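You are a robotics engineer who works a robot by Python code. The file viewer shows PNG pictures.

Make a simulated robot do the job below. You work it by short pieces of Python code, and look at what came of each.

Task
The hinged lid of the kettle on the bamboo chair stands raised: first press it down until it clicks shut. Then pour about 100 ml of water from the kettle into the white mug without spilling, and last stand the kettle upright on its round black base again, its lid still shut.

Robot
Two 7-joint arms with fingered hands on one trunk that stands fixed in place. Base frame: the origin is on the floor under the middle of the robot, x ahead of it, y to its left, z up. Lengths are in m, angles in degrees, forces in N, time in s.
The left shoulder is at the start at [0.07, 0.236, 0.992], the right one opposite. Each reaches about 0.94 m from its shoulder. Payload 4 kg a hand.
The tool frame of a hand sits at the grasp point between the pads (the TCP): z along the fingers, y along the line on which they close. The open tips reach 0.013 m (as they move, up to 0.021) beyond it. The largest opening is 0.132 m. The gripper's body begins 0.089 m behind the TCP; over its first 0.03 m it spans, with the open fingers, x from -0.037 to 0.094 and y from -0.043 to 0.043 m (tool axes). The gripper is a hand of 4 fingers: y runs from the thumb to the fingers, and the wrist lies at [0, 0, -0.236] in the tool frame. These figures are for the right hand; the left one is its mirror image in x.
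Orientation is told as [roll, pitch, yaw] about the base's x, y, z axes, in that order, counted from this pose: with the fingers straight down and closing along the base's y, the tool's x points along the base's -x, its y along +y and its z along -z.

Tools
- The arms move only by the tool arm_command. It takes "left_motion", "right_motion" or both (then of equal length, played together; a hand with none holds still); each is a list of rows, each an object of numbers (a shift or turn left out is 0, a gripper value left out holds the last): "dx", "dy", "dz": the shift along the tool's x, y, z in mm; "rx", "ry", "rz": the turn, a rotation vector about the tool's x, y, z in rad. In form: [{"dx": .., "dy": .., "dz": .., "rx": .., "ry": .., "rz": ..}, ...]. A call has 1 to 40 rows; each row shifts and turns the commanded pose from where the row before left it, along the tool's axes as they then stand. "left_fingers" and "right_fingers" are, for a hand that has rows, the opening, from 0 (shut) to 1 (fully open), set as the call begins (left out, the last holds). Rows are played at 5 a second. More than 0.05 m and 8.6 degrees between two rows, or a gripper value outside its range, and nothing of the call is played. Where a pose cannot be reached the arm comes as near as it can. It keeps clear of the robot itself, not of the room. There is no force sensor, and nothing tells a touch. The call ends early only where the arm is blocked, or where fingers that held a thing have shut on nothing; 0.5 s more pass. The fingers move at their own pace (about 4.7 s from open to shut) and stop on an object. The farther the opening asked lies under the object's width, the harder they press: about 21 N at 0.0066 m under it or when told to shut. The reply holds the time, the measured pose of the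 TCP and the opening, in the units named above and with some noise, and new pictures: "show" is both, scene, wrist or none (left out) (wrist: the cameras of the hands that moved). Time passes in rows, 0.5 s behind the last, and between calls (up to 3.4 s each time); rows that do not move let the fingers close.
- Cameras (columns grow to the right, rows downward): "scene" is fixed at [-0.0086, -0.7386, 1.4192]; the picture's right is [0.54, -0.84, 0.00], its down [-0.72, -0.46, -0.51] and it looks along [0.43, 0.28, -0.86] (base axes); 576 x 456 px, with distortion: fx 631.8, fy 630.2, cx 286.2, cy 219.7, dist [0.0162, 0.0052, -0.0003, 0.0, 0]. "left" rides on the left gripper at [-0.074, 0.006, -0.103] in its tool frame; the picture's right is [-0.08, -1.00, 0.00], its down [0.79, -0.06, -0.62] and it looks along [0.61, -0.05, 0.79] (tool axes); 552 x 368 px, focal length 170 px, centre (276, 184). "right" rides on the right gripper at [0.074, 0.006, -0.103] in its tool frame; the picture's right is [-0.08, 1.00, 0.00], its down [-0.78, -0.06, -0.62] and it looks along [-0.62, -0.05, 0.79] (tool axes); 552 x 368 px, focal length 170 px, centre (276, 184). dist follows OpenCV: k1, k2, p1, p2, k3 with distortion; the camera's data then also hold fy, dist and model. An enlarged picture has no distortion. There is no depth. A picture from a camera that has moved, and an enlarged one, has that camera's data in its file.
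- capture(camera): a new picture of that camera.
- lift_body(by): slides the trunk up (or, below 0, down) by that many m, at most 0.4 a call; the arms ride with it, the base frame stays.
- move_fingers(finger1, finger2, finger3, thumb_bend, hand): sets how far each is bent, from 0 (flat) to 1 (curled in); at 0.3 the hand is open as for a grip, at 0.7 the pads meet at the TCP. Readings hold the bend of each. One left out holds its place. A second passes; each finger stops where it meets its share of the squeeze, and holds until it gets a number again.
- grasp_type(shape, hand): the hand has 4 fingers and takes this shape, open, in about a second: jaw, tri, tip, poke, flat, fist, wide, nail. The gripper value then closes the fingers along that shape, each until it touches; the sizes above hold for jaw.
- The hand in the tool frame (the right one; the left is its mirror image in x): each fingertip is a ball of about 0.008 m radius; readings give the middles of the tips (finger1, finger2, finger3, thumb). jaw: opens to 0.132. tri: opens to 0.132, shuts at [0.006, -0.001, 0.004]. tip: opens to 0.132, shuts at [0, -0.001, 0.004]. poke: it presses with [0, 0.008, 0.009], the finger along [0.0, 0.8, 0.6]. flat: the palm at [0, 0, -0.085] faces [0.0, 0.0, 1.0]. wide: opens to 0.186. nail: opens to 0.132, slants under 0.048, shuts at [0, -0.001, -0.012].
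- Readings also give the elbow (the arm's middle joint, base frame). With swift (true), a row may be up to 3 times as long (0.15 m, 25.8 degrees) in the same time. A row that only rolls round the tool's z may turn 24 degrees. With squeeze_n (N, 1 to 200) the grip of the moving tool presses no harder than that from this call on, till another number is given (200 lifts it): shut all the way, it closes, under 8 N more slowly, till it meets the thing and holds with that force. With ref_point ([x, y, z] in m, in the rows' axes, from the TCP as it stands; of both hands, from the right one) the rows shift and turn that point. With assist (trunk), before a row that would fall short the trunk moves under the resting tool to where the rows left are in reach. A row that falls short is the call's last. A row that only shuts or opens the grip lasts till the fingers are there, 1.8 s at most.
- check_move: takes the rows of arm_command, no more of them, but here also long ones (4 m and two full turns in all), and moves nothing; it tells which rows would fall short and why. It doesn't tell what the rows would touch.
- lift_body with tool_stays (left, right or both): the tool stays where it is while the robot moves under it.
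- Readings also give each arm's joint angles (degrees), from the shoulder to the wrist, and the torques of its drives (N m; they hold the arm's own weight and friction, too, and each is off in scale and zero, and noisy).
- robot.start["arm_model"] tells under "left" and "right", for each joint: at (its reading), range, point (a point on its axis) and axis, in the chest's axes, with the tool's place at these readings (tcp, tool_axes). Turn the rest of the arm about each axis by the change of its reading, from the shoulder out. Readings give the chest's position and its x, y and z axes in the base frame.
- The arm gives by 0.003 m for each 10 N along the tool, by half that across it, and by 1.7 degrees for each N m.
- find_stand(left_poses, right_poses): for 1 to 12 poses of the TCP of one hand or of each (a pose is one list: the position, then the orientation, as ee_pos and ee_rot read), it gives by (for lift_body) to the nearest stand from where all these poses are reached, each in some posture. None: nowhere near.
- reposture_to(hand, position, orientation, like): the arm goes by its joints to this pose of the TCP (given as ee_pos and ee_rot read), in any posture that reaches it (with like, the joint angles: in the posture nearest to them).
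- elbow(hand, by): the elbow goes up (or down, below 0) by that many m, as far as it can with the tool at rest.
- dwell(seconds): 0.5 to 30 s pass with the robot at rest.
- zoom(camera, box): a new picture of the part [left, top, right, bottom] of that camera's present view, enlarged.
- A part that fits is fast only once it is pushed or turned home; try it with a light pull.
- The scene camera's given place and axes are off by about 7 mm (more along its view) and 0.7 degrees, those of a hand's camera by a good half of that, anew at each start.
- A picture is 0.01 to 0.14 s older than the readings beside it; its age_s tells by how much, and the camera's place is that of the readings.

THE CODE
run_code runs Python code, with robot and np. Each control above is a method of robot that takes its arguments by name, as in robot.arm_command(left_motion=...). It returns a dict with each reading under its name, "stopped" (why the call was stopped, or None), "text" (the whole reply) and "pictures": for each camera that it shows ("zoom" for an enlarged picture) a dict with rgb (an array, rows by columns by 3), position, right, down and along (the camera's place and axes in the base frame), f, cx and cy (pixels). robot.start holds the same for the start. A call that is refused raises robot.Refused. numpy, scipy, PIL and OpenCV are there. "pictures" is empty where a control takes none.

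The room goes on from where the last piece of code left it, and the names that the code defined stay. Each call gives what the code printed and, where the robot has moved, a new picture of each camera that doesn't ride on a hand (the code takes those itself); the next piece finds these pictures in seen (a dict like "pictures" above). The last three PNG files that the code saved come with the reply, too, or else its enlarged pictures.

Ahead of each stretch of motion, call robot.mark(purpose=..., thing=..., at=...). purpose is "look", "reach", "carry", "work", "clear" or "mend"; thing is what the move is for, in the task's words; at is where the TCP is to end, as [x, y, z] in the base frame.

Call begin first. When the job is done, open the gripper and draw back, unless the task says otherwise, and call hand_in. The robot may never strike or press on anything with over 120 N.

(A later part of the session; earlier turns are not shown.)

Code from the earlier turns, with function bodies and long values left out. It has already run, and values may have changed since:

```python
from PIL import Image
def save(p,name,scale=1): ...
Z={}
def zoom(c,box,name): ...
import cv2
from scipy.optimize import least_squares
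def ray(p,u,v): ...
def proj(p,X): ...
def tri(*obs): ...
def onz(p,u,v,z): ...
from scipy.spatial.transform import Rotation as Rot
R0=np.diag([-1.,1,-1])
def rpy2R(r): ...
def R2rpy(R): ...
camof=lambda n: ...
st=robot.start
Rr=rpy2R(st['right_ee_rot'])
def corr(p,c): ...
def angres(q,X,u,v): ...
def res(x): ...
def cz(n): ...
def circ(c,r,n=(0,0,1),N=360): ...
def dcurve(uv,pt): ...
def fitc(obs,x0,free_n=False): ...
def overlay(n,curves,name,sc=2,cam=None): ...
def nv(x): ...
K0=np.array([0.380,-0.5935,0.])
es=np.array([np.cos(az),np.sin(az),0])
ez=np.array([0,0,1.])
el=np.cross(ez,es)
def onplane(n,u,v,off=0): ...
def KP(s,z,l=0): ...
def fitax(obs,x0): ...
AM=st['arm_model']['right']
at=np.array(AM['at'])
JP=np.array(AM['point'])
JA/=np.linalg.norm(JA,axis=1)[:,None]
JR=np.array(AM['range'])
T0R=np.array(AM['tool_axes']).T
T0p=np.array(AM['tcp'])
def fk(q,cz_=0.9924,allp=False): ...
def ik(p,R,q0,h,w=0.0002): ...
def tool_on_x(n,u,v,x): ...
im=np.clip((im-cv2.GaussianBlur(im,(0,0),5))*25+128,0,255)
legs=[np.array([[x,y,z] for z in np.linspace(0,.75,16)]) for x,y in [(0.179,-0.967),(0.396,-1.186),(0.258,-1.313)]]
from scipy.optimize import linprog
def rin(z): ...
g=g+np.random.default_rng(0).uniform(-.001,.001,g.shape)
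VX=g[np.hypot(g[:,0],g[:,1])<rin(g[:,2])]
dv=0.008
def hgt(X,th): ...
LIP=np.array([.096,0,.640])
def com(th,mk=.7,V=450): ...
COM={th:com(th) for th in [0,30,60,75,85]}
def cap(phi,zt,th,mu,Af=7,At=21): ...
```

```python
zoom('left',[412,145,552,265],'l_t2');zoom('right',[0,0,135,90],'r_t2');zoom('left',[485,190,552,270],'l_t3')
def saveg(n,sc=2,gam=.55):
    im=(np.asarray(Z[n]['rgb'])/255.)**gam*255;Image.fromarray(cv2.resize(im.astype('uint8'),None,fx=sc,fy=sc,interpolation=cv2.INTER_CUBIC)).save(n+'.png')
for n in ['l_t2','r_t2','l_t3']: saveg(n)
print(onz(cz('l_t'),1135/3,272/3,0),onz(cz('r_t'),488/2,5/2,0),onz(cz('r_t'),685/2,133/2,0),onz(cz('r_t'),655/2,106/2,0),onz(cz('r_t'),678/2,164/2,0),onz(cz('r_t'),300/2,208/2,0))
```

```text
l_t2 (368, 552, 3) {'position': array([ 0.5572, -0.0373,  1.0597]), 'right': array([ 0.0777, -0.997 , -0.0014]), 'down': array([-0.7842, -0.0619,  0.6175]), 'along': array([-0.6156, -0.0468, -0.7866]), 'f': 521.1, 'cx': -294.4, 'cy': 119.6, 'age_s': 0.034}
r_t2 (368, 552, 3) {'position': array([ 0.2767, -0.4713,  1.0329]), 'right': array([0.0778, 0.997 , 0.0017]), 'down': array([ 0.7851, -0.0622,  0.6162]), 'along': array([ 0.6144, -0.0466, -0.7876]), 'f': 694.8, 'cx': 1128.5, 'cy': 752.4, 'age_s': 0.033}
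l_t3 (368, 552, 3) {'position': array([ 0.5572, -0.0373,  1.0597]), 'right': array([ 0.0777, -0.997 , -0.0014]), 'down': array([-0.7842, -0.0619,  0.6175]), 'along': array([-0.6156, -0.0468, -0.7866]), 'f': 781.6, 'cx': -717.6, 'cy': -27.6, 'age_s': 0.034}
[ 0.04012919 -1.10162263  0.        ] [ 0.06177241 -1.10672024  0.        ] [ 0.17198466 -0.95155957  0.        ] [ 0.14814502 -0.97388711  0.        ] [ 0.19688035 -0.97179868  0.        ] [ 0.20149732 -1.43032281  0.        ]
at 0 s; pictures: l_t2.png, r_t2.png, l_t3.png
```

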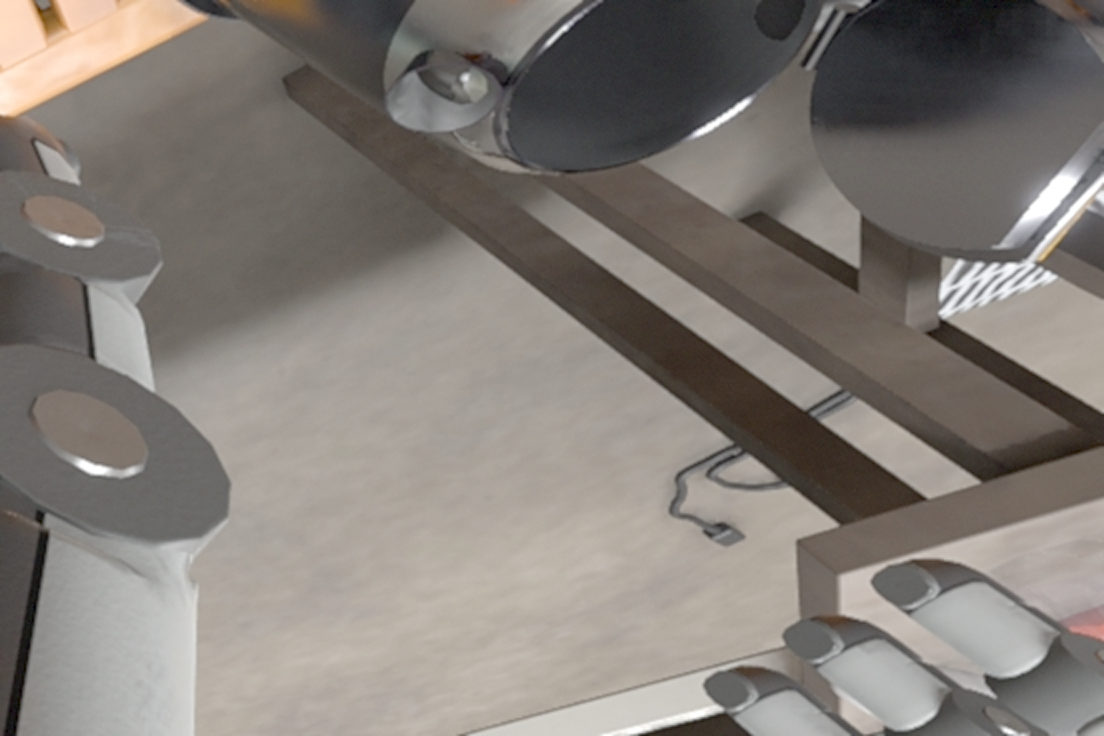

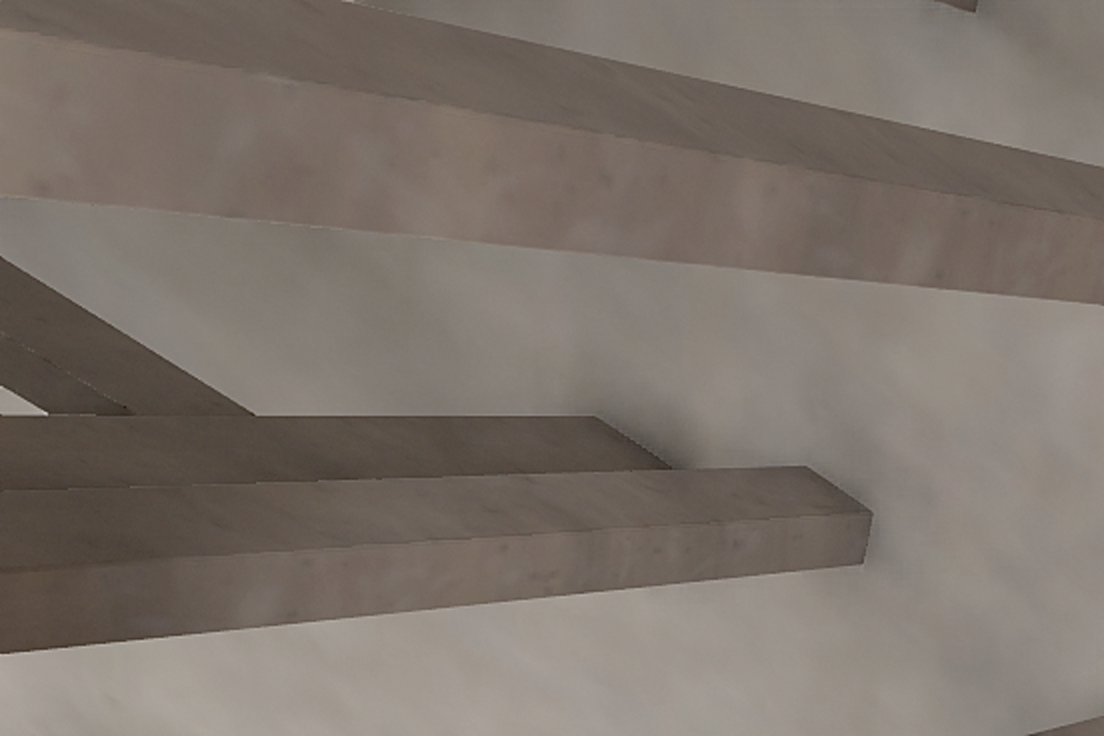

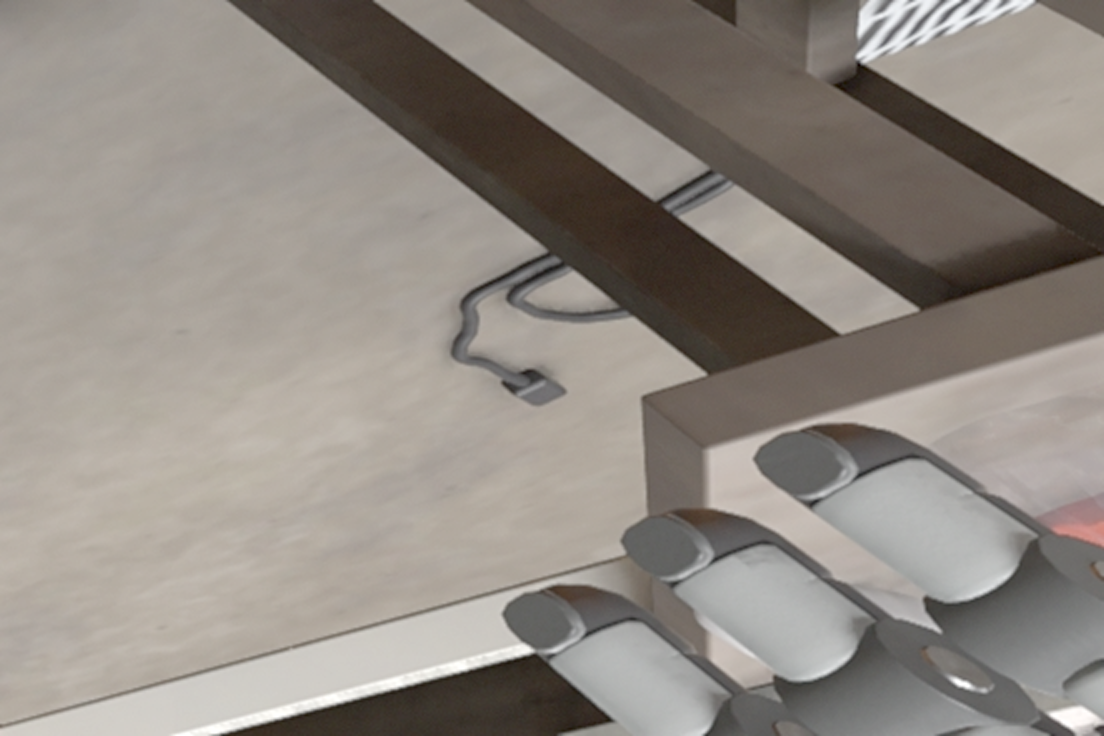

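```python
zoom('right',[0,100,90,160],'r_t4');saveg('r_t4')
for z in [.66,.67,.68,.69,.7,.71,.72,.73]:
    a=onz(cz('l_t3'),642/2,396/2,z);b=onz(cz('l_t3'),1104/2,255/2,z);print(z,a.round(3),b.round(3),np.degrees(np.arctan2(*(b-a)[[1,0]])))
```

```text
r_t4 (368, 552, 3) {'position': array([ 0.2767, -0.4713,  1.0329]), 'right': array([0.0778, 0.997 , 0.0017]), 'down': array([ 0.7851, -0.0622,  0.6162]), 'along': array([ 0.6144, -0.0466, -0.7876]), 'f': 1042.1, 'cx': 1692.8, 'cy': 515.2, 'age_s': 0.033}
0.66 [ 0.075 -0.943  0.66 ] [ 0.172 -1.04   0.66 ] -45.131630395880684
0.67 [ 0.087 -0.921  0.67 ] [ 0.181 -1.015  0.67 ] -45.1316303958807
0.68 [ 0.099 -0.898  0.68 ] [ 0.191 -0.99   0.68 ] -45.13163039588069
0.69 [ 0.111 -0.875  0.69 ] [ 0.201 -0.965  0.69 ] -45.13163039588069
0.7 [ 0.123 -0.853  0.7  ] [ 0.21 -0.94  0.7 ] -45.131630395880705
0.71 [ 0.136 -0.83   0.71 ] [ 0.22  -0.915  0.71 ] -45.13163039588069
0.72 [ 0.148 -0.808  0.72 ] [ 0.23 -0.89  0.72] -45.13163039588069
0.73 [ 0.16  -0.785  0.73 ] [ 0.239 -0.865  0.73 ] -45.13163039588067
at 0 s; pictures: r_t4.png
```

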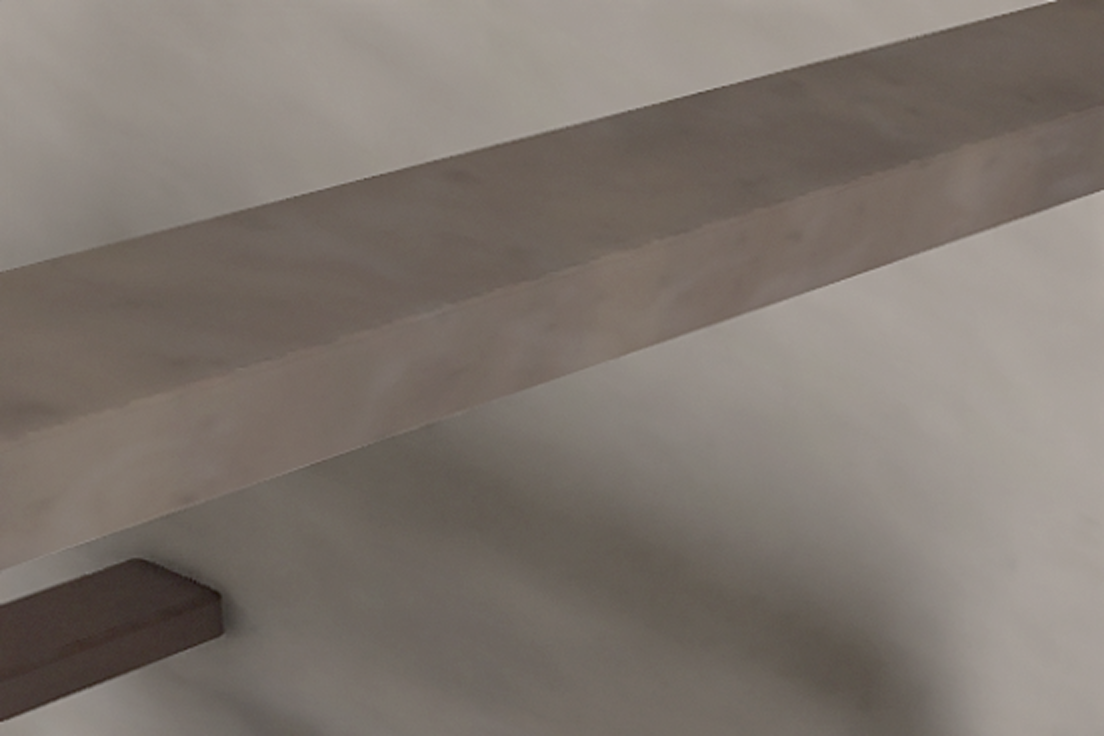

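```python
def Rgrasp(phi):
    ph=np.radians(phi);x=np.cos(ph)*ez-np.sin(ph)*es;z=-el;return np.stack([x,np.cross(z,x),z],1)
Rg=Rgrasp(30);pg=KP(-.118,.562,.006)
def rotz(a): return Rot.from_euler('z',a,degrees=True).as_matrix()
def kpose(lip,th,dpsi=0):
    Rk=rotz(dpsi)@Rot.from_rotvec(el*np.radians(th)).as_matrix()
    return np.array(lip)+Rk@(pg-KP(LIP[0],LIP[2])),Rk@Rg
rng=np.random.default_rng(1)
def sols(p,R,h,n=25):
    out=[]
    for i in range(n):
        q,e=ik(p,R,rng.uniform(JR[:,0],JR[:,1]),h,1e-5)
        if e<.01: out.append(q)
    return sorted(out,key=lambda q:(q[5]>0,q[2]))
for h in [.99,.85,.72]:
    for nm,(p,R) in dict(grasp=(pg,Rg),pour=kpose([.58,-.50,.53],72)).items():
        print(h,nm,p.round(3),R2rpy(R).round(0))
        for q in sols(p,R,h): print('   ',q.round(0),fk(q,h,True)[2][3].round(2))
```

```text
0.99 grasp [ 0.413 -0.707  0.562] [-90.  60. 109.]
    [  28.   46.  146.   18.    3. -104.  -10.] [ 0.15 -0.5   0.78]
    [  28.   46.  146.   18.    3. -104.  -10.] [ 0.15 -0.5   0.78]
    [  28.   46.  146.   18.    3. -104.  -10.] [ 0.15 -0.5   0.78]
    [  9.  54. -19.   9. -13.  91. 160.] [ 0.13 -0.51  0.79]
    [  8.  54. -17.  11. -14.  90. 160.] [ 0.13 -0.51  0.79]
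    [  2.  54. -13.  18.  -7.  87. 166.] [ 0.11 -0.51  0.78]
0.99 pour [ 0.62  -0.635  0.709] [ 90.  48. -71.]
    [  54.   59. -144.   20.   83.   -1. -170.] [ 0.21 -0.52  0.86]
    [  54.   59. -144.   20.   83.   -0. -170.] [ 0.21 -0.52  0.86]
    [ 39.  50.  62.   3. -83. -15.  19.] [ 0.21 -0.52  0.85]
    [  68.   22.  112.   59.   19. -106.  -83.] [ 0.35 -0.39  0.87]
    [  68.   22.  113.   59.   17. -106.  -82.] [ 0.35 -0.39  0.87]
    [  54.   59. -142.   21.   83.    1. -171.] [ 0.21 -0.52  0.86]
    [  43.   54. -135.    3.   83.    1. -161.] [ 0.21 -0.5   0.81]
    [  43.   54. -135.    3.   83.    1. -161.] [ 0.21 -0.5   0.81]
    [  49.   67. -111.   38.   70.   25.  171.] [ 0.19 -0.54  0.88]
    [ 32.  71. -75.  49.  52.  37. 153.] [ 0.15 -0.55  0.88]
    [  1.  62.  -3.  60. -10.  46. 103.] [ 0.1  -0.54  0.83]
    [  1.  61.   0.  59. -15.  46.  99.] [ 0.1  -0.54  0.82]
    [  4.  57.   7.  57. -29.  44.  89.] [ 0.11 -0.53  0.81]
    [ 12.  52.  20.  49. -53.  37.  68.] [ 0.14 -0.51  0.79]
    [ 15.  50.  24.  45. -61.  33.  61.] [ 0.15 -0.51  0.79]
0.85 grasp [ 0.413 -0.707  0.562] [-90.  60. 109.]
    [ 138.  122. -144.   63.  -16.   64.  171.] [-0.03 -0.54  0.71]
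    [ 138.  122. -144.   63.  -16.   64.  171.] [-0.03 -0.54  0.71]
    [ 138.  122. -144.   63.  -16.   64.  171.] [-0.03 -0.54  0.71]
    [ 138.  122. -144.   63.  -16.   64.  171.] [-0.03 -0.54  0.71]
    [ 149.  124. -138.   56.  -50.   60.  145.] [-0.   -0.54  0.69]
    [ -13.   69.  -37.   35.   83.   51. -110.] [ 0.06 -0.55  0.71]
    [ -13.   69.  -37.   35.   83.   51. -110.] [ 0.06 -0.55  0.71]
    [ -27.   70.  -18.   45.   71.   56. -122.] [ 0.04 -0.56  0.72]
    [ -36.   68.   -4.   52.   60.   59. -132.] [ 0.02 -0.56  0.73]
    [ -41.   67.    6.   56.   49.   61. -141.] [ 0.   -0.56  0.73]
    [ -46.   60.   28.   64.    9.   64. -171.] [-0.03 -0.54  0.72]
    [ -46.   60.   28.   64.    9.   64. -171.] [-0.03 -0.54  0.72]
    [-36.  57.  40.  60. -37.  62. 155.] [-0.01 -0.54  0.7 ]
    [-12.  59.  43.  35. -83.  51. 116.] [ 0.06 -0.54  0.69]
    [-12.  59.  43.  35. -83.  51. 116.] [ 0.06 -0.54  0.69]
    [-22.  57.  44.  47. -68.  56. 130.] [ 0.03 -0.54  0.69]
0.85 pour [ 0.62  -0.635  0.709] [ 90.  48. -71.]
    [  75.   17.   91.   73.   35. -114.  -81.] [ 0.38 -0.37  0.77]
    [  81.   16.  104.   76.    1. -112.  -57.] [ 0.39 -0.36  0.79]
    [  83.   17.  108.   76.  -11. -112.  -49.] [ 0.39 -0.36  0.8 ]
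    [  76.   90. -107.   73.   36.   33.  148.] [ 0.1  -0.58  0.83]
    [  72.   90. -103.   73.   35.   33.  148.] [ 0.1  -0.58  0.83]
    [ 53.  90. -83.  73.  35.  33. 148.] [ 0.1  -0.58  0.83]
    [ 27.  90. -57.  73.  35.  33. 148.] [ 0.1  -0.58  0.83]
    [ -6.  65.  24.  74. -31.  34. 102.] [ 0.08 -0.55  0.71]
    [ -5.  63.  25.  73. -34.  33. 100.] [ 0.09 -0.55  0.71]
    [ -1.  61.  27.  72. -42.  31.  95.] [ 0.1  -0.55  0.69]
    [ -0.  60.  28.  71. -43.  31.  94.] [ 0.1  -0.54  0.69]
0.72 grasp [ 0.413 -0.707  0.562] [-90.  60. 109.]
    [  81.  107. -128.   70.   62.   47. -125.] [-0.01 -0.58  0.71]
    [  89.  110. -127.   73.   50.   51. -133.] [-0.03 -0.57  0.7 ]
    [ 101.  117. -124.   78.   24.   56. -150.] [-0.06 -0.56  0.68]
    [  67.  102. -124.   66.   75.   40. -117.] [ 0.02 -0.58  0.72]
    [ 115.  122. -120.   79.   -8.   57. -171.] [-0.07 -0.55  0.64]
    [ 128.  124. -116.   76.  -36.   55.  171.] [-0.06 -0.54  0.6 ]
    [ 128.  124. -116.   76.  -36.   55.  171.] [-0.06 -0.54  0.6 ]
    [ 128.  124. -116.   76.  -36.   55.  171.] [-0.06 -0.54  0.6 ]
    [ 128.  124. -116.   76.  -36.   55.  171.] [-0.06 -0.54  0.6 ]
    [ 128.  124. -116.   76.  -36.   55.  171.] [-0.06 -0.54  0.6 ]
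    [  51.   99. -116.   62.   83.   33. -112.] [ 0.04 -0.58  0.73]
    [  51.   99. -116.   62.   83.   33. -112.] [ 0.04 -0.58  0.73]
    [ -65.   58.   60.   79.   -8.   57. -171.] [-0.07 -0.55  0.64]
    [ -65.   58.   60.   79.   -8.   57. -171.] [-0.07 -0.55  0.64]
    [-41.  55.  66.  73. -54.  50. 159.] [-0.04 -0.54  0.58]
    [-26.  54.  68.  66. -75.  40. 145.] [ 0.   -0.53  0.56]
    [-19.  54.  70.  62. -83.  33. 141.] [ 0.02 -0.53  0.55]
0.72 pour [ 0.62  -0.635  0.709] [ 90.  48. -71.]
    [ -40.  127.  -42.   65.   83.   -4. -169.] [ 0.21 -0.52  0.86]
    [ -40.  127.  -42.   65.   83.   -4. -169.] [ 0.21 -0.52  0.86]
    [ 34.  52.  43.  66. -80.  -0.  84.] [ 0.2  -0.52  0.57]
    [  89.   14.   91.   81.   -0. -114.  -43.] [ 0.4  -0.35  0.72]
    [ 75.  97. -80.  81.   7.  35. 141.] [ 0.06 -0.58  0.73]
    [ -36.  125.  -39.   66.   79.    2. -171.] [ 0.2  -0.53  0.85]
    [ -36.  125.  -39.   66.   79.    2. -171.] [ 0.2  -0.53  0.85]
    [ -36.  125.  -39.   66.   79.    2. -171.] [ 0.2  -0.53  0.85]
    [ -36.  125.  -39.   66.   79.    2. -171.] [ 0.2  -0.53  0.85]
    [ -36.  125.  -39.   66.   79.    2. -171.] [ 0.2  -0.53  0.85]
    [ -36.  125.  -39.   66.   79.    2. -171.] [ 0.2  -0.53  0.85]
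    [ -36.  125.  -39.   66.   79.    2. -171.] [ 0.2  -0.53  0.85]
    [ 15.  64.  33.  73. -58.  20.  98.] [ 0.13 -0.56  0.6 ]
    [ 16.  63.  33.  73. -60.  19.  97.] [ 0.13 -0.55  0.59]
    [ 21.  61.  35.  71. -65.  15.  93.] [ 0.15 -0.55  0.59]
    [-12.  75.  35.  79. -31.  31. 116.] [ 0.08 -0.58  0.65]
    [-19.  77.  38.  79. -26.  32. 120.] [ 0.07 -0.58  0.66]
    [-23.  78.  40.  80. -23.  33. 122.] [ 0.07 -0.58  0.66]
    [ 31.  54.  40.  67. -77.   4.  86.] [ 0.19 -0.53  0.57]
    [-51.  82.  57.  81.  -9.  35. 131.] [ 0.06 -0.58  0.69]
at 0 s; pictures: none, as the robot has not moved
```

```python
def rows_from(p0,R0_,poses):
    rows=[];p,R=np.array(p0),R0_
    for pp,RR in poses:
        d=R.T@(np.array(pp)-p)*1000;w=Rot.from_matrix(R.T@RR).as_rotvec()
        rows.append(dict(dx=float(d[0]),dy=float(d[1]),dz=float(d[2]),rx=float(w[0]),ry=float(w[1]),rz=float(w[2])));p,R=np.array(pp),RR
    return rows
def sim(poses,q,h,every=3):
    for i,(p,R) in enumerate(poses):
        q,e=ik(p,R,np.array(q),h)
        if i%every==0 or i==len(poses)-1:
            ps=fk(q,h,True)[2];print(i,q.round(0),round(e,3),'el',ps[3].round(2),'wr',ps[5].round(2))
    return q
def ss(t): return t*t*(3-2*t)
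Rl=rotz(-161)@R0
p0=np.array(st['right_ee_pos'])
for h in [.992,.88]:
    dz=h-.992
    a=p0+[0,0,0];b=KP(-.005,.82)
    path=[(a+(b-a)*t,rotz(-161*t)@R0) for t in np.linspace(0,1,16)[1:]]
    path+=[(KP(-.063+.105*np.cos(t)+.074,.66+.105*np.sin(t)+.005),Rl) for t in np.radians(np.linspace(95,8,8))]
    q=sim(path,st['right_joint angles'],h)
    a=path[-1][0];b=pg+el*.05;w=Rot.from_matrix(Rg@Rl.T).as_rotvec()
    q=sim([(a+(b-a)*t,Rot.from_rotvec(w*t).as_matrix()@Rl) for t in np.linspace(0,1,13)[1:]]+[(pg,Rg)],q,h)
print(robot.check_move(right_motion=rows_from(p0,Rr,path))['text'])
```

```text
0 [ 10. 131.   0. 114. -83.  42.  33.] 0.0 el [ 0.06 -0.5   1.22] wr [ 0.35 -0.48  1.16]
3 [  9. 128.  -2. 111. -83.  38.  62.] 0.0 el [ 0.07 -0.51  1.21] wr [ 0.36 -0.51  1.14]
6 [  8. 125.  -4. 108. -83.  34.  91.] 0.0 el [ 0.07 -0.52  1.19] wr [ 0.37 -0.53  1.12]
9 [  6. 121.  -6. 104. -83.  31. 120.] 0.0 el [ 0.08 -0.53  1.17] wr [ 0.37 -0.56  1.09]
12 [  3. 118.  -6.  99. -83.  28. 148.] 0.0 el [ 0.09 -0.54  1.16] wr [ 0.38 -0.58  1.07]
15 [  2. 111.  -9.  99. -80.  20. 170.] 0.0 el [ 0.1  -0.56  1.12] wr [ 0.38 -0.59  1.01]
18 [ 16. 106. -18. 108. -83.  18. 171.] 0.318 el [ 0.07 -0.57  1.09] wr [ 0.36 -0.56  0.99]
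21 [ 51. 100. -54. 113. -83.   9. 171.] 0.531 el [ 0.05 -0.58  1.03] wr [ 0.34 -0.54  0.93]
22 [ 75.  98. -79. 114. -83.   5. 171.] 0.532 el [ 0.05 -0.58  1.  ] wr [ 0.33 -0.54  0.91]
0 [ 108.  104. -108.  115.  -83.    1.  171.] 0.278 el [ 0.02 -0.58  0.97] wr [ 0.31 -0.55  0.9 ]
3 [ 123.  121. -118.  105.  -73.    5.  156.] 0.0 el [-0.05 -0.55  0.9 ] wr [ 0.25 -0.62  0.84]
6 [ 130.  127. -127.   83.  -62.   25.  139.] 0.0 el [-0.06 -0.53  0.86] wr [ 0.19 -0.71  0.75]
9 [ 157.  124. -146.   40.  -73.   51.  113.] 0.069 el [ 0.02 -0.53  0.82] wr [ 0.15 -0.76  0.65]
12 [ 166.  130. -146.   37.  -66.   53.  118.] 0.47 el [ 0.04 -0.51  0.78] wr [ 0.18 -0.74  0.6 ]
0 [ 10. 146.  -2. 103. -83.  56.  23.] 0.187 el [ 0.05 -0.43  1.17] wr [ 0.34 -0.48  1.15]
3 [  6. 146.  -4.  99. -83.  56.  50.] 0.039 el [ 0.07 -0.43  1.17] wr [ 0.36 -0.51  1.13]
6 [  4. 143.  -6.  96. -83.  53.  80.] 0.0 el [ 0.08 -0.45  1.16] wr [ 0.37 -0.53  1.12]
9 [  2. 139.  -7.  94. -83.  49. 110.] 0.0 el [ 0.09 -0.46  1.14] wr [ 0.37 -0.56  1.09]
12 [  0. 136.  -7.  90. -83.  46. 140.] 0.0 el [ 0.1  -0.48  1.13] wr [ 0.38 -0.58  1.07]
15 [  1. 128.  -8.  95. -80.  37. 166.] 0.0 el [ 0.1  -0.51  1.09] wr [ 0.38 -0.59  1.01]
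18 [  8. 124.  -8. 105. -83.  35. 171.] 0.219 el [ 0.07 -0.53  1.07] wr [ 0.36 -0.55  0.99]
21 [ 15. 116. -14. 111. -83.  29. 171.] 0.545 el [ 0.06 -0.55  1.03] wr [ 0.35 -0.54  0.94]
22 [ 19. 112. -18. 113. -83.  26. 171.] 0.595 el [ 0.06 -0.56  1.01] wr [ 0.34 -0.54  0.92]
0 [ 46. 109. -41. 114. -83.  21. 171.] 0.427 el [ 0.02 -0.57  0.96] wr [ 0.31 -0.56  0.9 ]
3 [ 98. 117. -88. 111. -75.  17. 167.] 0.0 el [-0.06 -0.56  0.86] wr [ 0.25 -0.62  0.84]
6 [ 108.  124. -105.   95.  -57.   32.  155.] 0.0 el [-0.09 -0.54  0.82] wr [ 0.19 -0.71  0.75]
9 [ 124.  124. -126.   72.  -45.   54.  150.] 0.0 el [-0.06 -0.54  0.77] wr [ 0.15 -0.77  0.64]
12 [ 152.  123. -146.   51.  -45.   65.  145.] 0.001 el [ 0.01 -0.54  0.72] wr [ 0.19 -0.78  0.56]
right hand would fall short: row 18, 19, 20, 21, 22, 23 (row 18: joint 5, 7 at its end (1 is at the shoulder); short by 0.023 m and 0.0 degrees; another posture of the arm reaches the last pose; with assist the robot looks for a place from which the rows are in reach)
right fingertips at the last pose, as now bent (base frame): [[0.387, -0.548, 0.675], [0.365, -0.556, 0.675], [0.343, -0.563, 0.675], [0.316, -0.415, 0.676]]
at 0 s; pictures: scene
```

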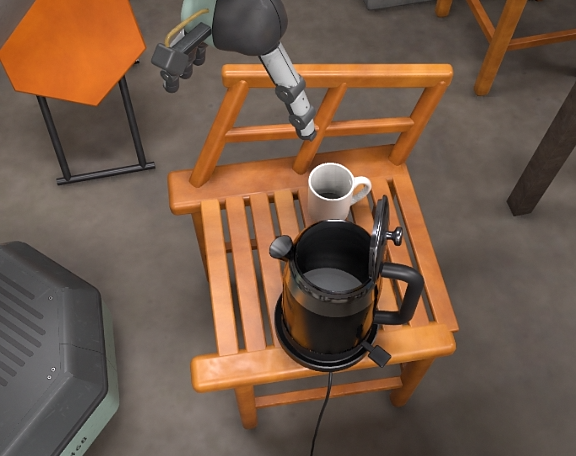

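```python
def capB(phi,zc,th,mu,Af=7,At=21):
    ph=np.radians(phi);c=COM[th];t=np.radians(th);gd=np.array([np.sin(t),-np.cos(t)])
    y=np.array([np.cos(ph),np.sin(ph)])
    C=[(np.array([-.128,zc-.019*np.tan(ph)]),np.array([1,0]),y,At)]+[(np.array([-.106,zc+.019*np.tan(ph)+x/np.cos(ph)]),np.array([-1,0]),-y,Af) for x in (.023,0,-.023)]
    Ae=np.zeros((3,9));Au=[];bu=[]
    for i,(p,n,cd,A) in enumerate(C):
        r=p-c[[0,2]]
        for j,d in enumerate([n,np.array([0,1])]): Ae[:2,2*i+j]=d;Ae[2,2*i+j]=r[0]*d[1]-r[1]*d[0]
        for sg in(1,-1): a=np.zeros(9);a[2*i]=-mu;a[2*i+1]=sg;Au.append(a);bu.append(0)
        a=np.zeros(9);a[2*i]=n@cd;a[2*i+1]=cd[1];Au.append(a);bu.append(A)
    Ae[:2,8]=gd*9.81
    s=linprog([0]*8+[-1],Au,bu,Ae,np.zeros(3),[(0,60),(None,None)]*4+[(0,10)]);return round(float(s.x[8]),2)
for mu in(.6,1.):
  for phi in (0,20,30,35,40): print(mu,phi,[capB(phi,.558,th,mu) for th in COM])
def Rgrasp(phi):
    ph=np.radians(phi);x=-np.cos(ph)*ez+np.sin(ph)*es;z=-el;return np.stack([x,np.cross(z,x),z],1)
Rg=Rgrasp(33);pg=KP(-.118,.558,.002)-Rg[:,1]*.018
Rl=R0.copy();TH=np.array([0,-.076,.004])
for h in [.90,.82]:
    a=p0+[0,0,h-.992];b=KP(-.075,.82)-Rl@TH
    path=[(a+(b-a)*t,Rl) for t in np.linspace(0,1,4)[1:]]
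    path+=[(KP(-.063+.105*np.cos(t),.66+.105*np.sin(t))-Rl@TH,Rl) for t in np.radians(np.linspace(95,8,8))]
    q=sim(path,st['right_joint angles'],h)
    a=path[-1][0];b=pg+el*.05;w=Rot.from_matrix(Rg@Rl.T).as_rotvec()
    p2=[(a+(b-a)*t,Rot.from_rotvec(w*t).as_matrix()@Rl) for t in np.linspace(0,1,13)[1:]]+[(pg,Rg)]
    q=sim(p2,q,h)
    L0=KP(LIP[0],LIP[2]+.04)
    p3=[kpose(L0+(np.array([.58,-.5,.53])-L0)*t+[0,0,.1*np.sin(np.pi*t)],72*t) for t in np.linspace(0,1,13)]
    q=sim(p3,q,h)
print(R2rpy(Rg))
```

```text
0.6 0 [0.29, 0.38, 1.0, 2.08, 1.32]
0.6 20 [0.63, 0.83, 1.92, 2.12, 0.99]
0.6 30 [1.02, 1.36, 2.97, 2.35, 0.97]
0.6 35 [1.29, 1.78, 3.82, 2.57, 0.99]
0.6 40 [1.56, 2.37, 5.13, 2.94, 1.03]
1.0 0 [0.39, 0.52, 1.12, 2.08, 1.35]
1.0 20 [0.99, 1.34, 2.51, 2.38, 1.18]
1.0 30 [1.69, 2.64, 3.97, 3.0, 0.99]
1.0 35 [2.14, 4.0, 5.07, 3.3, 1.0]
1.0 40 [2.6, 6.31, 6.26, 3.72, 1.04]
0 [  6. 132.  -2. 106. -82.  42.  16.] 0.0 el [ 0.07 -0.49  1.14] wr [ 0.37 -0.51  1.07]
3 [ -5. 128.  -6.  94. -74.  37.   9.] 0.0 el [ 0.12 -0.51  1.11] wr [ 0.4  -0.59  1.  ]
6 [  2. 125.  -5. 109. -75.  32.  21.] 0.0 el [ 0.09 -0.52  1.1 ] wr [ 0.38 -0.52  0.99]
9 [  3. 120.  -6. 120. -73.  24.  31.] 0.0 el [ 0.09 -0.54  1.07] wr [ 0.37 -0.48  0.94]
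10 [  2. 118.  -7. 121. -71.  21.  32.] 0.0 el [ 0.09 -0.54  1.06] wr [ 0.37 -0.48  0.91]
0 [ 16. 118. -25. 121. -62.  20.  28.] 0.0 el [ 0.05 -0.55  1.06] wr [ 0.34 -0.51  0.9 ]
3 [ 37. 123. -66. 115. -28.  23.  16.] 0.0 el [-0.02 -0.54  1.04] wr [ 0.26 -0.61  0.84]
6 [ 54. 117. -98.  99.   3.  36.  13.] 0.0 el [-0.04 -0.56  0.98] wr [ 0.2  -0.7   0.75]
9 [ 110.  115. -146.   71.   15.   57.   13.] 0.0 el [-0.04 -0.56  0.83] wr [ 0.16 -0.77  0.63]
12 [ 160.  124. -146.   44.  -58.   60.  -45.] 0.225 el [ 0.03 -0.53  0.72] wr [ 0.19 -0.77  0.56]
0 [ 155.  121. -146.   48.  -50.   64.  -35.] 0.06 el [ 0.02 -0.54  0.74] wr [ 0.2  -0.79  0.59]
3 [ 157.  114. -142.   53.  -44.   58.  -37.] 0.0 el [ 0.04 -0.56  0.78] wr [ 0.26 -0.81  0.7 ]
6 [ 162.  109. -145.   58.  -37.   52.  -43.] 0.0 el [ 0.06 -0.57  0.8 ] wr [ 0.32 -0.81  0.77]
9 [  93.   85. -135.   54.   56.   38.    9.] 0.0 el [ 0.12 -0.58  0.88] wr [ 0.36 -0.78  0.77]
12 [  86.   77. -139.   55.   61.   26.   -9.] 0.0 el [ 0.16 -0.57  0.87] wr [ 0.41 -0.73  0.72]
0 [  6. 136.  -1. 104. -83.  46.  14.] 0.0 el [ 0.07 -0.48  1.07] wr [ 0.37 -0.51  1.02]
3 [ -6. 138.  -7.  87. -78.  48.   2.] 0.0 el [ 0.13 -0.47  1.07] wr [ 0.4  -0.59  1.  ]
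6 [  3. 134.  -3. 103. -79.  43.  15.] 0.0 el [ 0.09 -0.48  1.06] wr [ 0.38 -0.52  0.99]
9 [  6. 128.  -3. 116. -76.  36.  27.] 0.0 el [ 0.08 -0.51  1.04] wr [ 0.37 -0.48  0.94]
10 [  6. 126.  -4. 118. -75.  33.  30.] 0.0 el [ 0.08 -0.52  1.03] wr [ 0.37 -0.48  0.91]
0 [ 19. 122. -16. 119. -70.  30.  26.] 0.0 el [ 0.04 -0.53  1.  ] wr [ 0.34 -0.51  0.9 ]
3 [ 47. 125. -57. 115. -45.  29.  16.] 0.0 el [-0.05 -0.53  0.96] wr [ 0.26 -0.61  0.84]
6 [ 65. 124. -88. 102. -19.  39.   9.] 0.0 el [-0.08 -0.54  0.89] wr [ 0.2  -0.7   0.75]
9 [  97.  119. -122.   81.    0.   56.   10.] 0.0 el [-0.08 -0.55  0.79] wr [ 0.16 -0.77  0.63]
12 [ 137.  119. -146.   62.   -7.   65.    2.] 0.0 el [-0.02 -0.55  0.69] wr [ 0.2  -0.8   0.55]
0 [ 130.  119. -137.   67.   -9.   62.    4.] 0.0 el [-0.03 -0.55  0.71] wr [ 0.2  -0.8   0.59]
3 [ 124.  110. -126.   68.   -7.   57.   -2.] 0.0 el [ 0.   -0.57  0.75] wr [ 0.26 -0.81  0.7 ]
6 [ 119.  102. -118.   67.   -6.   53.  -12.] 0.0 el [ 0.04 -0.58  0.79] wr [ 0.32 -0.81  0.77]
9 [ 118.   97. -122.   69.    4.   47.  -23.] 0.0 el [ 0.06 -0.58  0.8 ] wr [ 0.36 -0.78  0.77]
12 [ 112.   90. -134.   71.   26.   37.  -30.] 0.0 el [ 0.1  -0.58  0.81] wr [ 0.41 -0.73  0.72]
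[ 90. -57. -71.]
at 0 s; pictures: none, as the robot has not moved
```

```python
h=.882
for nm,(p,R) in dict(grasp=(pg,Rg),pour=kpose([.58,-.50,.53],72),pour85=kpose([.58,-.50,.53],86)).items():
    print(h,nm,p.round(3),R2rpy(R).round(0))
    for q in sols(p,R,h,18): print('   ',q.round(0),fk(q,h,True)[2][3].round(2))
# lid top edge from two views
print(tri((cz('r_k'),237/2,462/2),(cz('s_l'),535/2,330/2)))
def lidc(ang,hs=-.063,hz=.660,a=.064,n=.0,r=.058):
    t=np.radians(ang);u=es*np.cos(t)+ez*np.sin(t);nn=-es*np.sin(t)+ez*np.cos(t);return circ(KP(hs,hz)+u*a+nn*n,r,nn)
for n in ['s_l','r_k','l_k']: overlay(n,[lidc(76,a=.066),lidc(76,a=.066,n=-.009,r=.052),lidc(76,a=.066,n=.032,r=.012)],n+'o.png')
```

```text
0.882 grasp [ 0.421 -0.72   0.548] [ 90. -57. -71.]
    [  37.   55.  118.   14.   66. -114.  124.] [ 0.16 -0.54  0.74]
    [  34.   59.  125.    8.   65. -108.  123.] [ 0.14 -0.55  0.74]
    [ -7.  59. -18.  28.  59.  75.  54.] [ 0.08 -0.53  0.69]
    [ 15.  52. -17.   3.  64.  97.  61.] [ 0.15 -0.5   0.68]
    [-17.  61.  -9.  39.  46.  71.  41.] [ 0.05 -0.54  0.71]
    [-28.  61.   9.  49.  17.  71.  16.] [ 0.02 -0.54  0.72]
    [-29.  61.  12.  49.  10.  71.  10.] [ 0.02 -0.54  0.72]
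    [-10.  63.  14.  31. -56.  74. -45.] [ 0.07 -0.55  0.73]
0.882 pour [ 0.63 -0.65  0.72] [-90. -51. 109.]
    [  73.   23.   89.   61.   51. -112.   87.] [ 0.36 -0.4   0.79]
    [  78.   20.  102.   68.   13. -109.  116.] [ 0.38 -0.38  0.81]
    [  82.   22.  117.   66.  -31. -110.  148.] [ 0.37 -0.39  0.83]
    [  86.   82. -128.   61.   50.   32.  -17.] [ 0.14 -0.58  0.86]
    [ -7.  76.  -0.  69.   2.  41. -53.] [ 0.09 -0.57  0.79]
    [ -6.  73.   5.  69.  -6.  41. -59.] [ 0.09 -0.57  0.78]
    [ -1.  67.  13.  67. -25.  39. -73.] [ 0.1  -0.56  0.75]
    [ -1.  66.  14.  67. -27.  39. -75.] [ 0.1  -0.56  0.75]
    [  5.  62.  20.  64. -40.  35. -85.] [ 0.11 -0.55  0.73]
    [  30.   47.   46.   47.  -80.    3. -118.] [ 0.2  -0.51  0.7 ]
0.882 pour85 [ 0.613 -0.602  0.752] [-90. -37. 109.]
    [ 130.   99. -146.   85.   14.   31.  -58.] [ 0.06 -0.58  0.84]
    [ 67.  94. -95.  83.  31.  28. -47.] [ 0.08 -0.58  0.88]
    [ 47.  94. -77.  83.  33.  28. -46.] [ 0.08 -0.58  0.88]
    [ 34.  94. -66.  83.  35.  27. -45.] [ 0.08 -0.58  0.89]
    [  8.  95. -44.  82.  39.  26. -42.] [ 0.09 -0.58  0.9 ]
    [  2.  96. -39.  82.  41.  26. -41.] [ 0.09 -0.58  0.9 ]
    [-25. 101. -22.  79.  52.  21. -34.] [ 0.12 -0.58  0.92]
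    [-25.  70.  28.  85. -11.  31. -74.] [ 0.05 -0.57  0.78]
    [-15.  64.  30.  84. -27.  29. -84.] [ 0.06 -0.55  0.74]
    [ -4.  56.  34.  81. -44.  24. -95.] [ 0.08 -0.53  0.7 ]
(array([ 0.3673, -0.6371,  0.7914]), [0.0111, 0.0111])
at 0 s; pictures: s_lo.png, r_ko.png, l_ko.png
```

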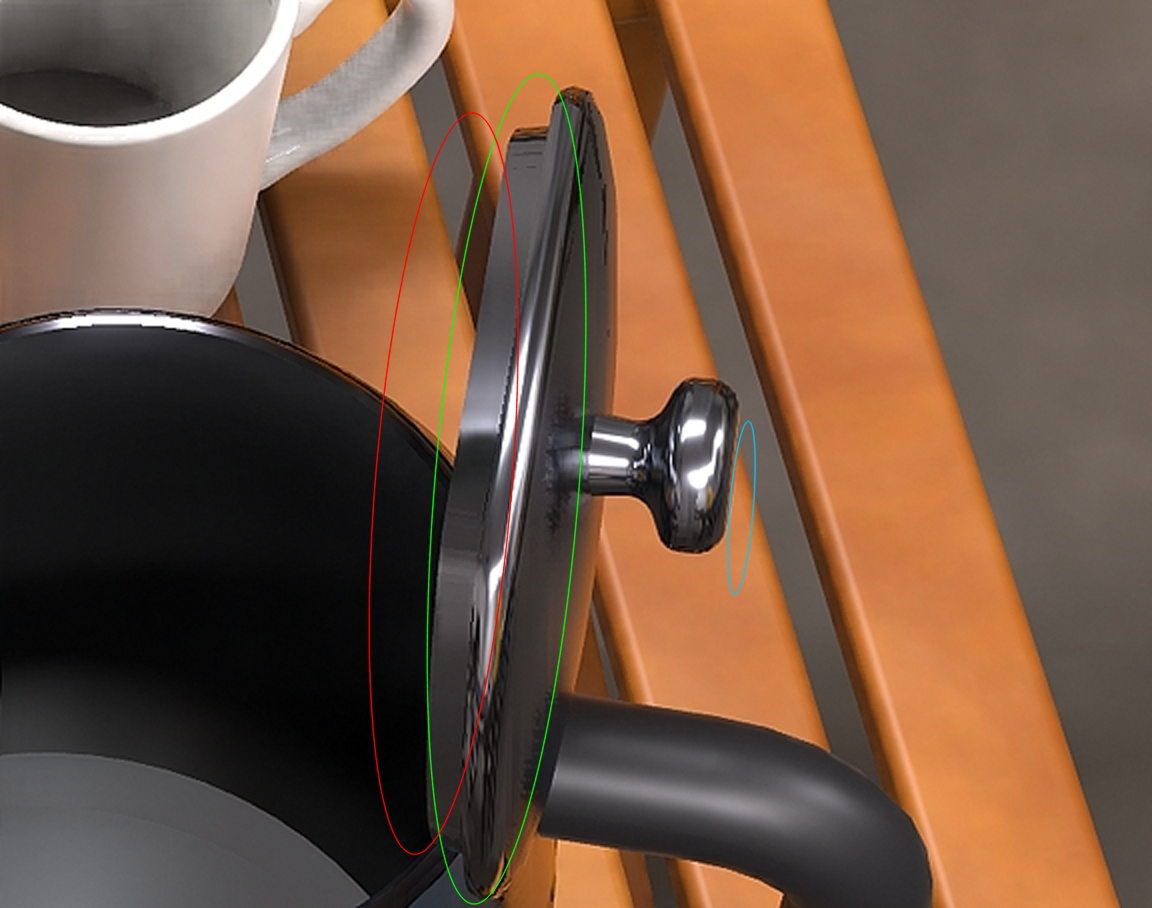

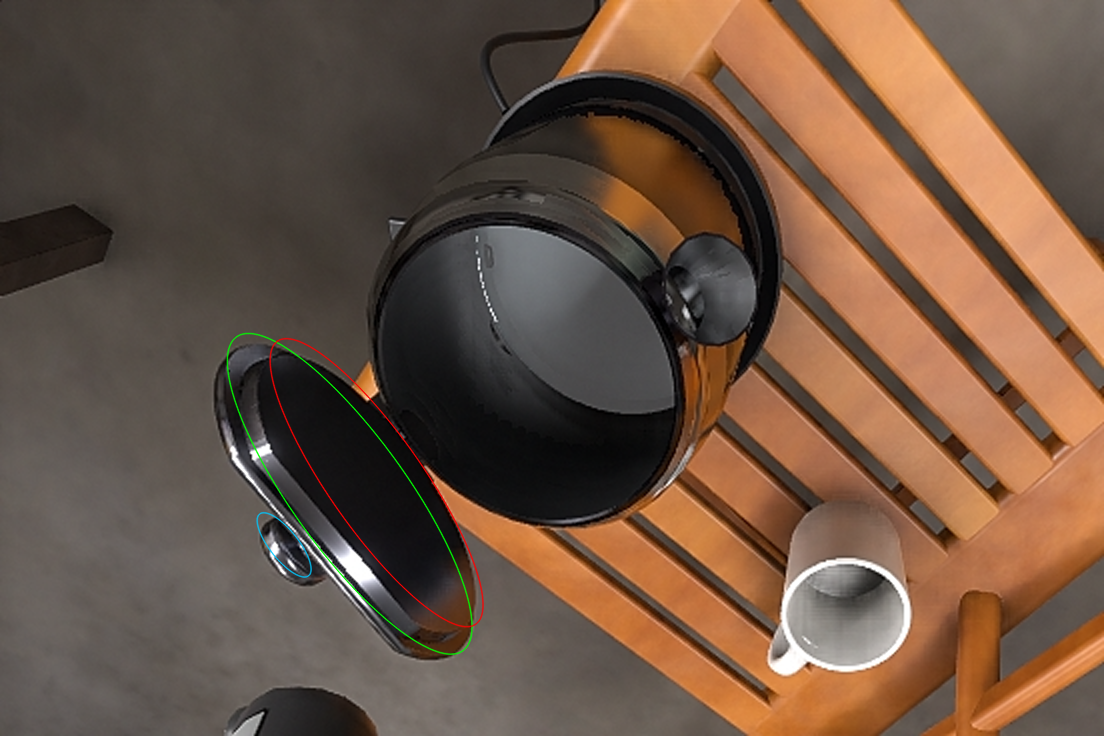

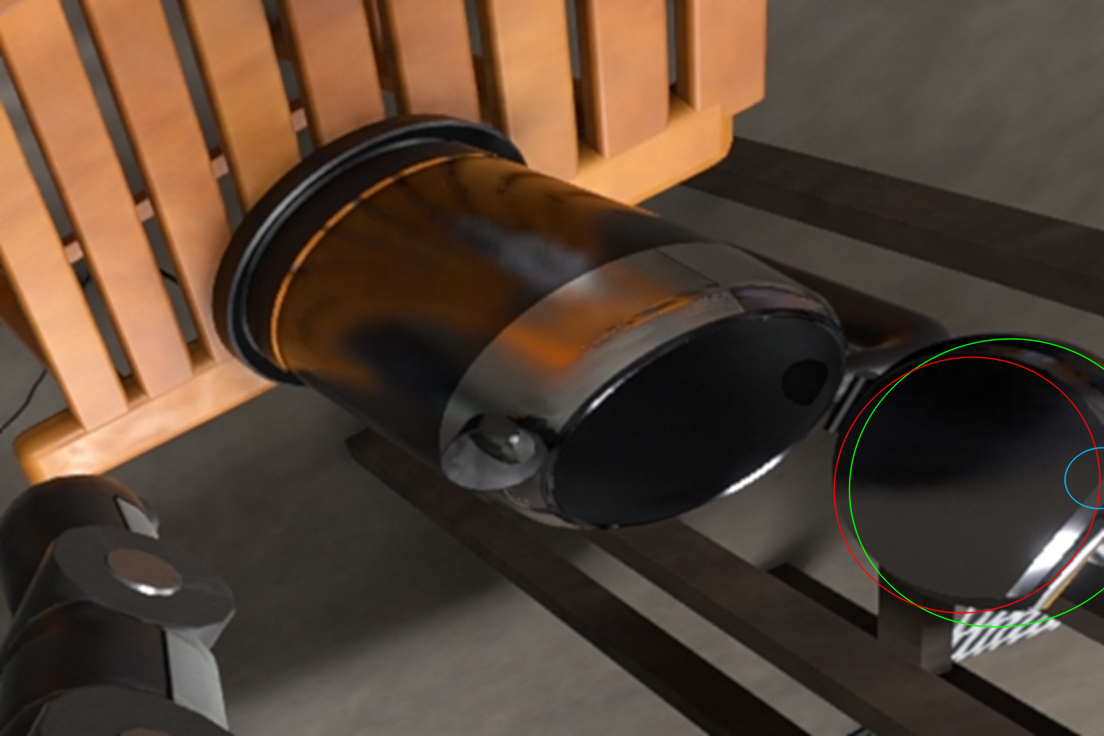

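```python
def show(r,side='right'):
    print('t',r['time'],'stopped',r['stopped'])
    for k in ['ee_pos','ee_rot','finger_gap','bend','fingertips','joint angles','joint torques','elbow']: print(' ',k,r[side+'_'+k])
    print('  chest',r['chest position'])
robot.mark(purpose='reach',thing='lid of the kettle',at=[0.3516,-0.4726,0.82])
r=robot.lift_body(by=-0.11);show(r);LOG=[r]
def zoom(c,box,name,sc=2):
    r=robot.zoom(camera=c,box=box); p=r['pictures']['zoom']; Z[name]=p; p['rd']={k:v for k,v in r.items() if k not in('pictures','text')}; save(p,name+'.png',sc); return p
def cap_(c,name,sc=2):
    r=robot.capture(camera=c); p=r['pictures'][c]; Z[name]=p; p['rd']={k:v for k,v in r.items() if k not in('pictures','text')}; save(p,name+'.png',sc); return p
cap_('right','r1');cap_('left','l1');print(Z['r1']['rd'].keys())
```

```text
t 1.9 stopped None
  ee_pos [0.3513, -0.474, 0.8203]
  ee_rot [0.1, 0.1, 0.0]
  finger_gap 0.1318
  bend [0.3, 0.3, 0.3, 0.3]
  fingertips [[0.0229, 0.0744, 0.0044], [0.0001, 0.0739, 0.0054], [-0.0233, 0.0745, 0.0047], [0.0, -0.0749, 0.0039]]
  joint angles [11.6, 131.9, 1.2, 114.9, -83.8, 43.2, 23.4]
  joint torques [6.19, 11.62, 6.86, -3.59, -0.24, 0.09, 0.01]
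  elbow [0.0521, -0.4928, 1.1167]
  chest [0.0022, -0.0015, 0.8841]
dict_keys(['stopped', 'taken'])
at 2 s; pictures: scene, r1.png, l1.png
```

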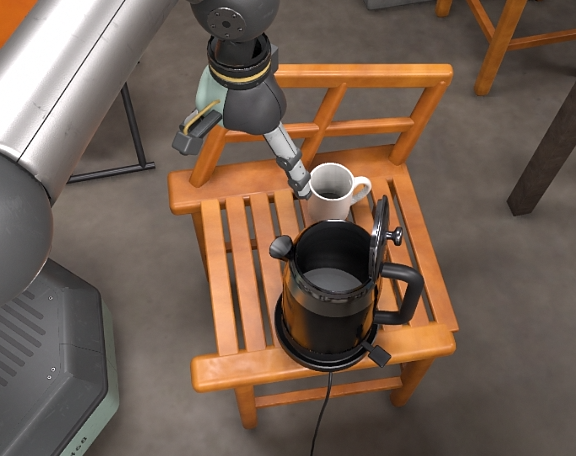

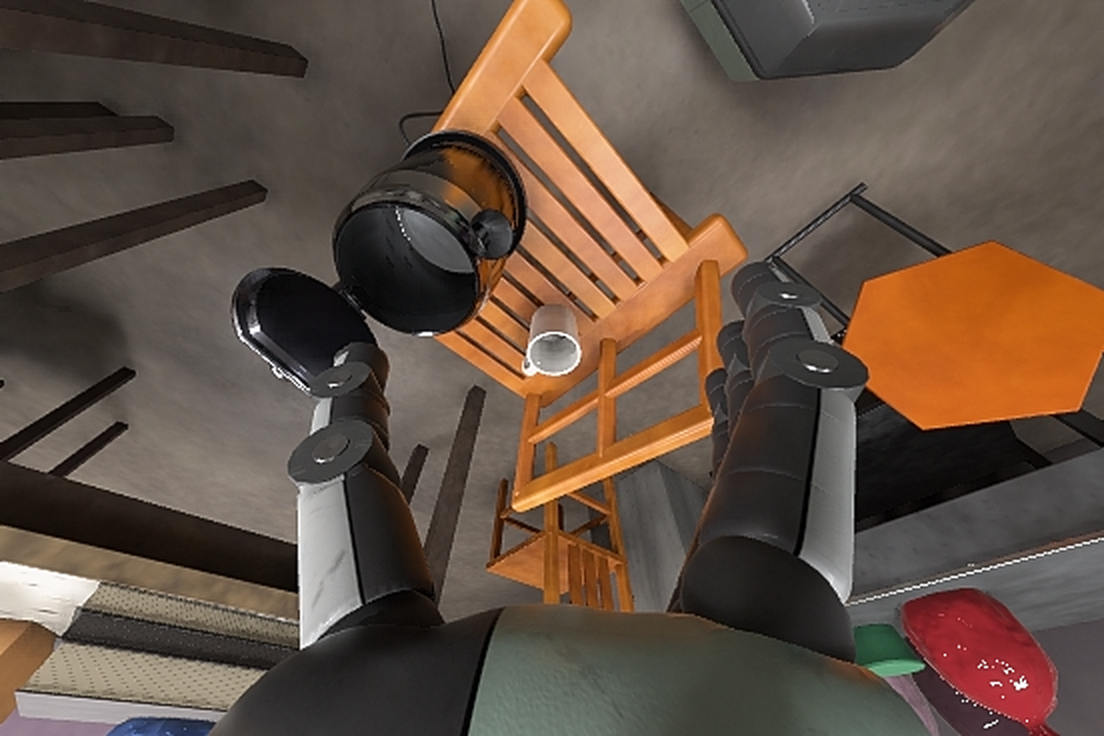

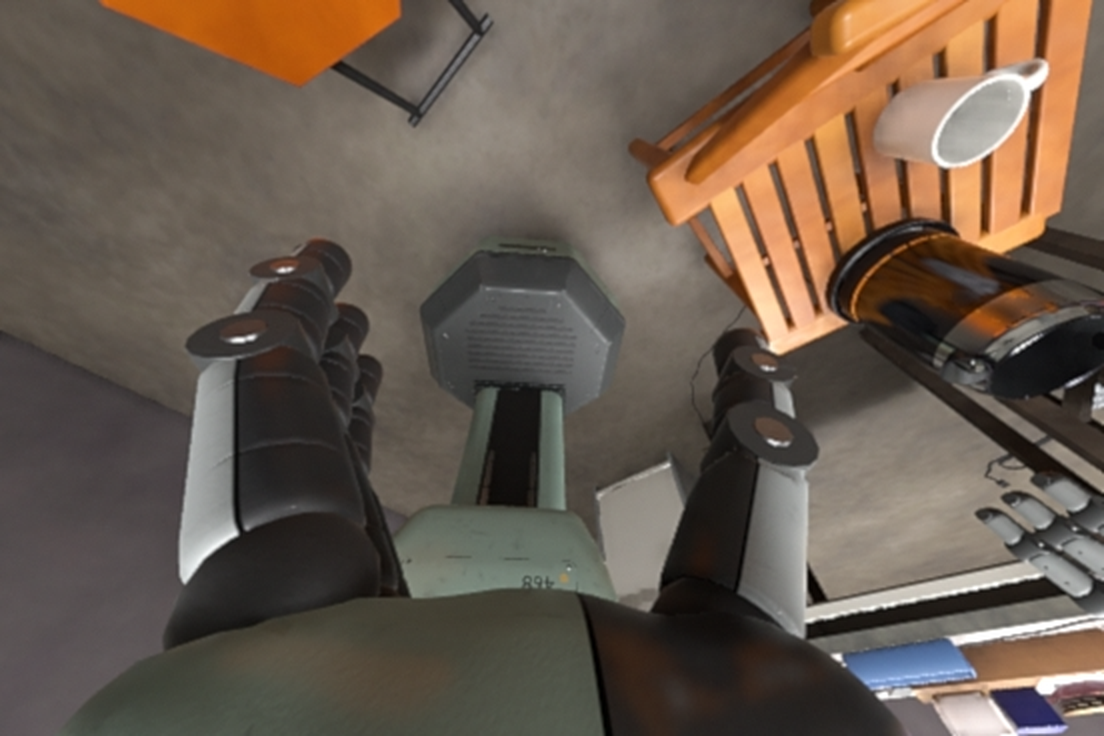

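```python
az=np.radians(109.5);es=np.array([np.cos(az),np.sin(az),0]);el=np.cross(ez,es)
CMD=[np.array(r['right_ee_pos']),R0.copy()]
def go(poses,**kw):
    rows=rows_from(CMD[0],CMD[1],poses)
    r=robot.arm_command(right_motion=rows,**kw)
    CMD[0],CMD[1]=np.array(poses[-1][0]),poses[-1][1]
    LOG.append(r);show(r)
    print('  err mm',((np.array(r['right_ee_pos'])-CMD[0])*1000).round(1),'deg',np.degrees(Rot.from_matrix(rpy2R(r['right_ee_rot'])@CMD[1].T).as_rotvec()).round(2))
    return r
def bez(P_,n,ease=True):
    P_=np.array(P_,float);out=[]
    for t in np.linspace(0,1,n+1)[1:]:
        if ease: t=.5*t+.5*ss(t)
        Q=P_.copy()
        while len(Q)>1: Q=Q[:-1]*(1-t)+Q[1:]*t
        out.append(Q[0])
    return out
t0=CMD[0]+R0@TH
tp=bez([t0,KP(-.03,.822),KP(-.072,.825),KP(-.068,.776)],8)
for x in tp: print(((x-K0)@es).round(3),x[2].round(3))
poses=[(x-R0@TH,R0) for x in tp]
robot.mark(purpose='reach',thing='lid of the kettle',at=poses[-1][0].tolist())
r=go(poses)
cap_('right','r2');zoom('scene',[290,180,450,340],'s2')
```

```text
0.031 0.818
0.006 0.819
-0.019 0.819
-0.04 0.817
-0.056 0.81
-0.065 0.8
-0.068 0.787
-0.068 0.776
t 4.7 stopped None
  ee_pos [0.4003, -0.5822, 0.7795]
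  ee_rot [0.1, 0.1, 0.0]
  finger_gap 0.1318
  bend [0.3, 0.3, 0.3, 0.3]
  fingertips [[0.0229, 0.0744, 0.0044], [0.0001, 0.0739, 0.0054], [-0.0233, 0.0745, 0.0047], [0.0, -0.0749, 0.0039]]
  joint angles [-3.0, 135.0, -10.5, 95.0, -70.6, 43.5, 9.7]
  joint torques [10.65, 15.46, 7.01, -4.11, -0.35, 0.01, -0.02]
  elbow [0.1133, -0.4832, 1.125]
  chest [0.0025, -0.0018, 0.8839]
  err mm [-2.4 -0.6 -0.5] deg [ 0.1  0.1 -0. ]
at 5 s; pictures: scene, r2.png, s2.png
```

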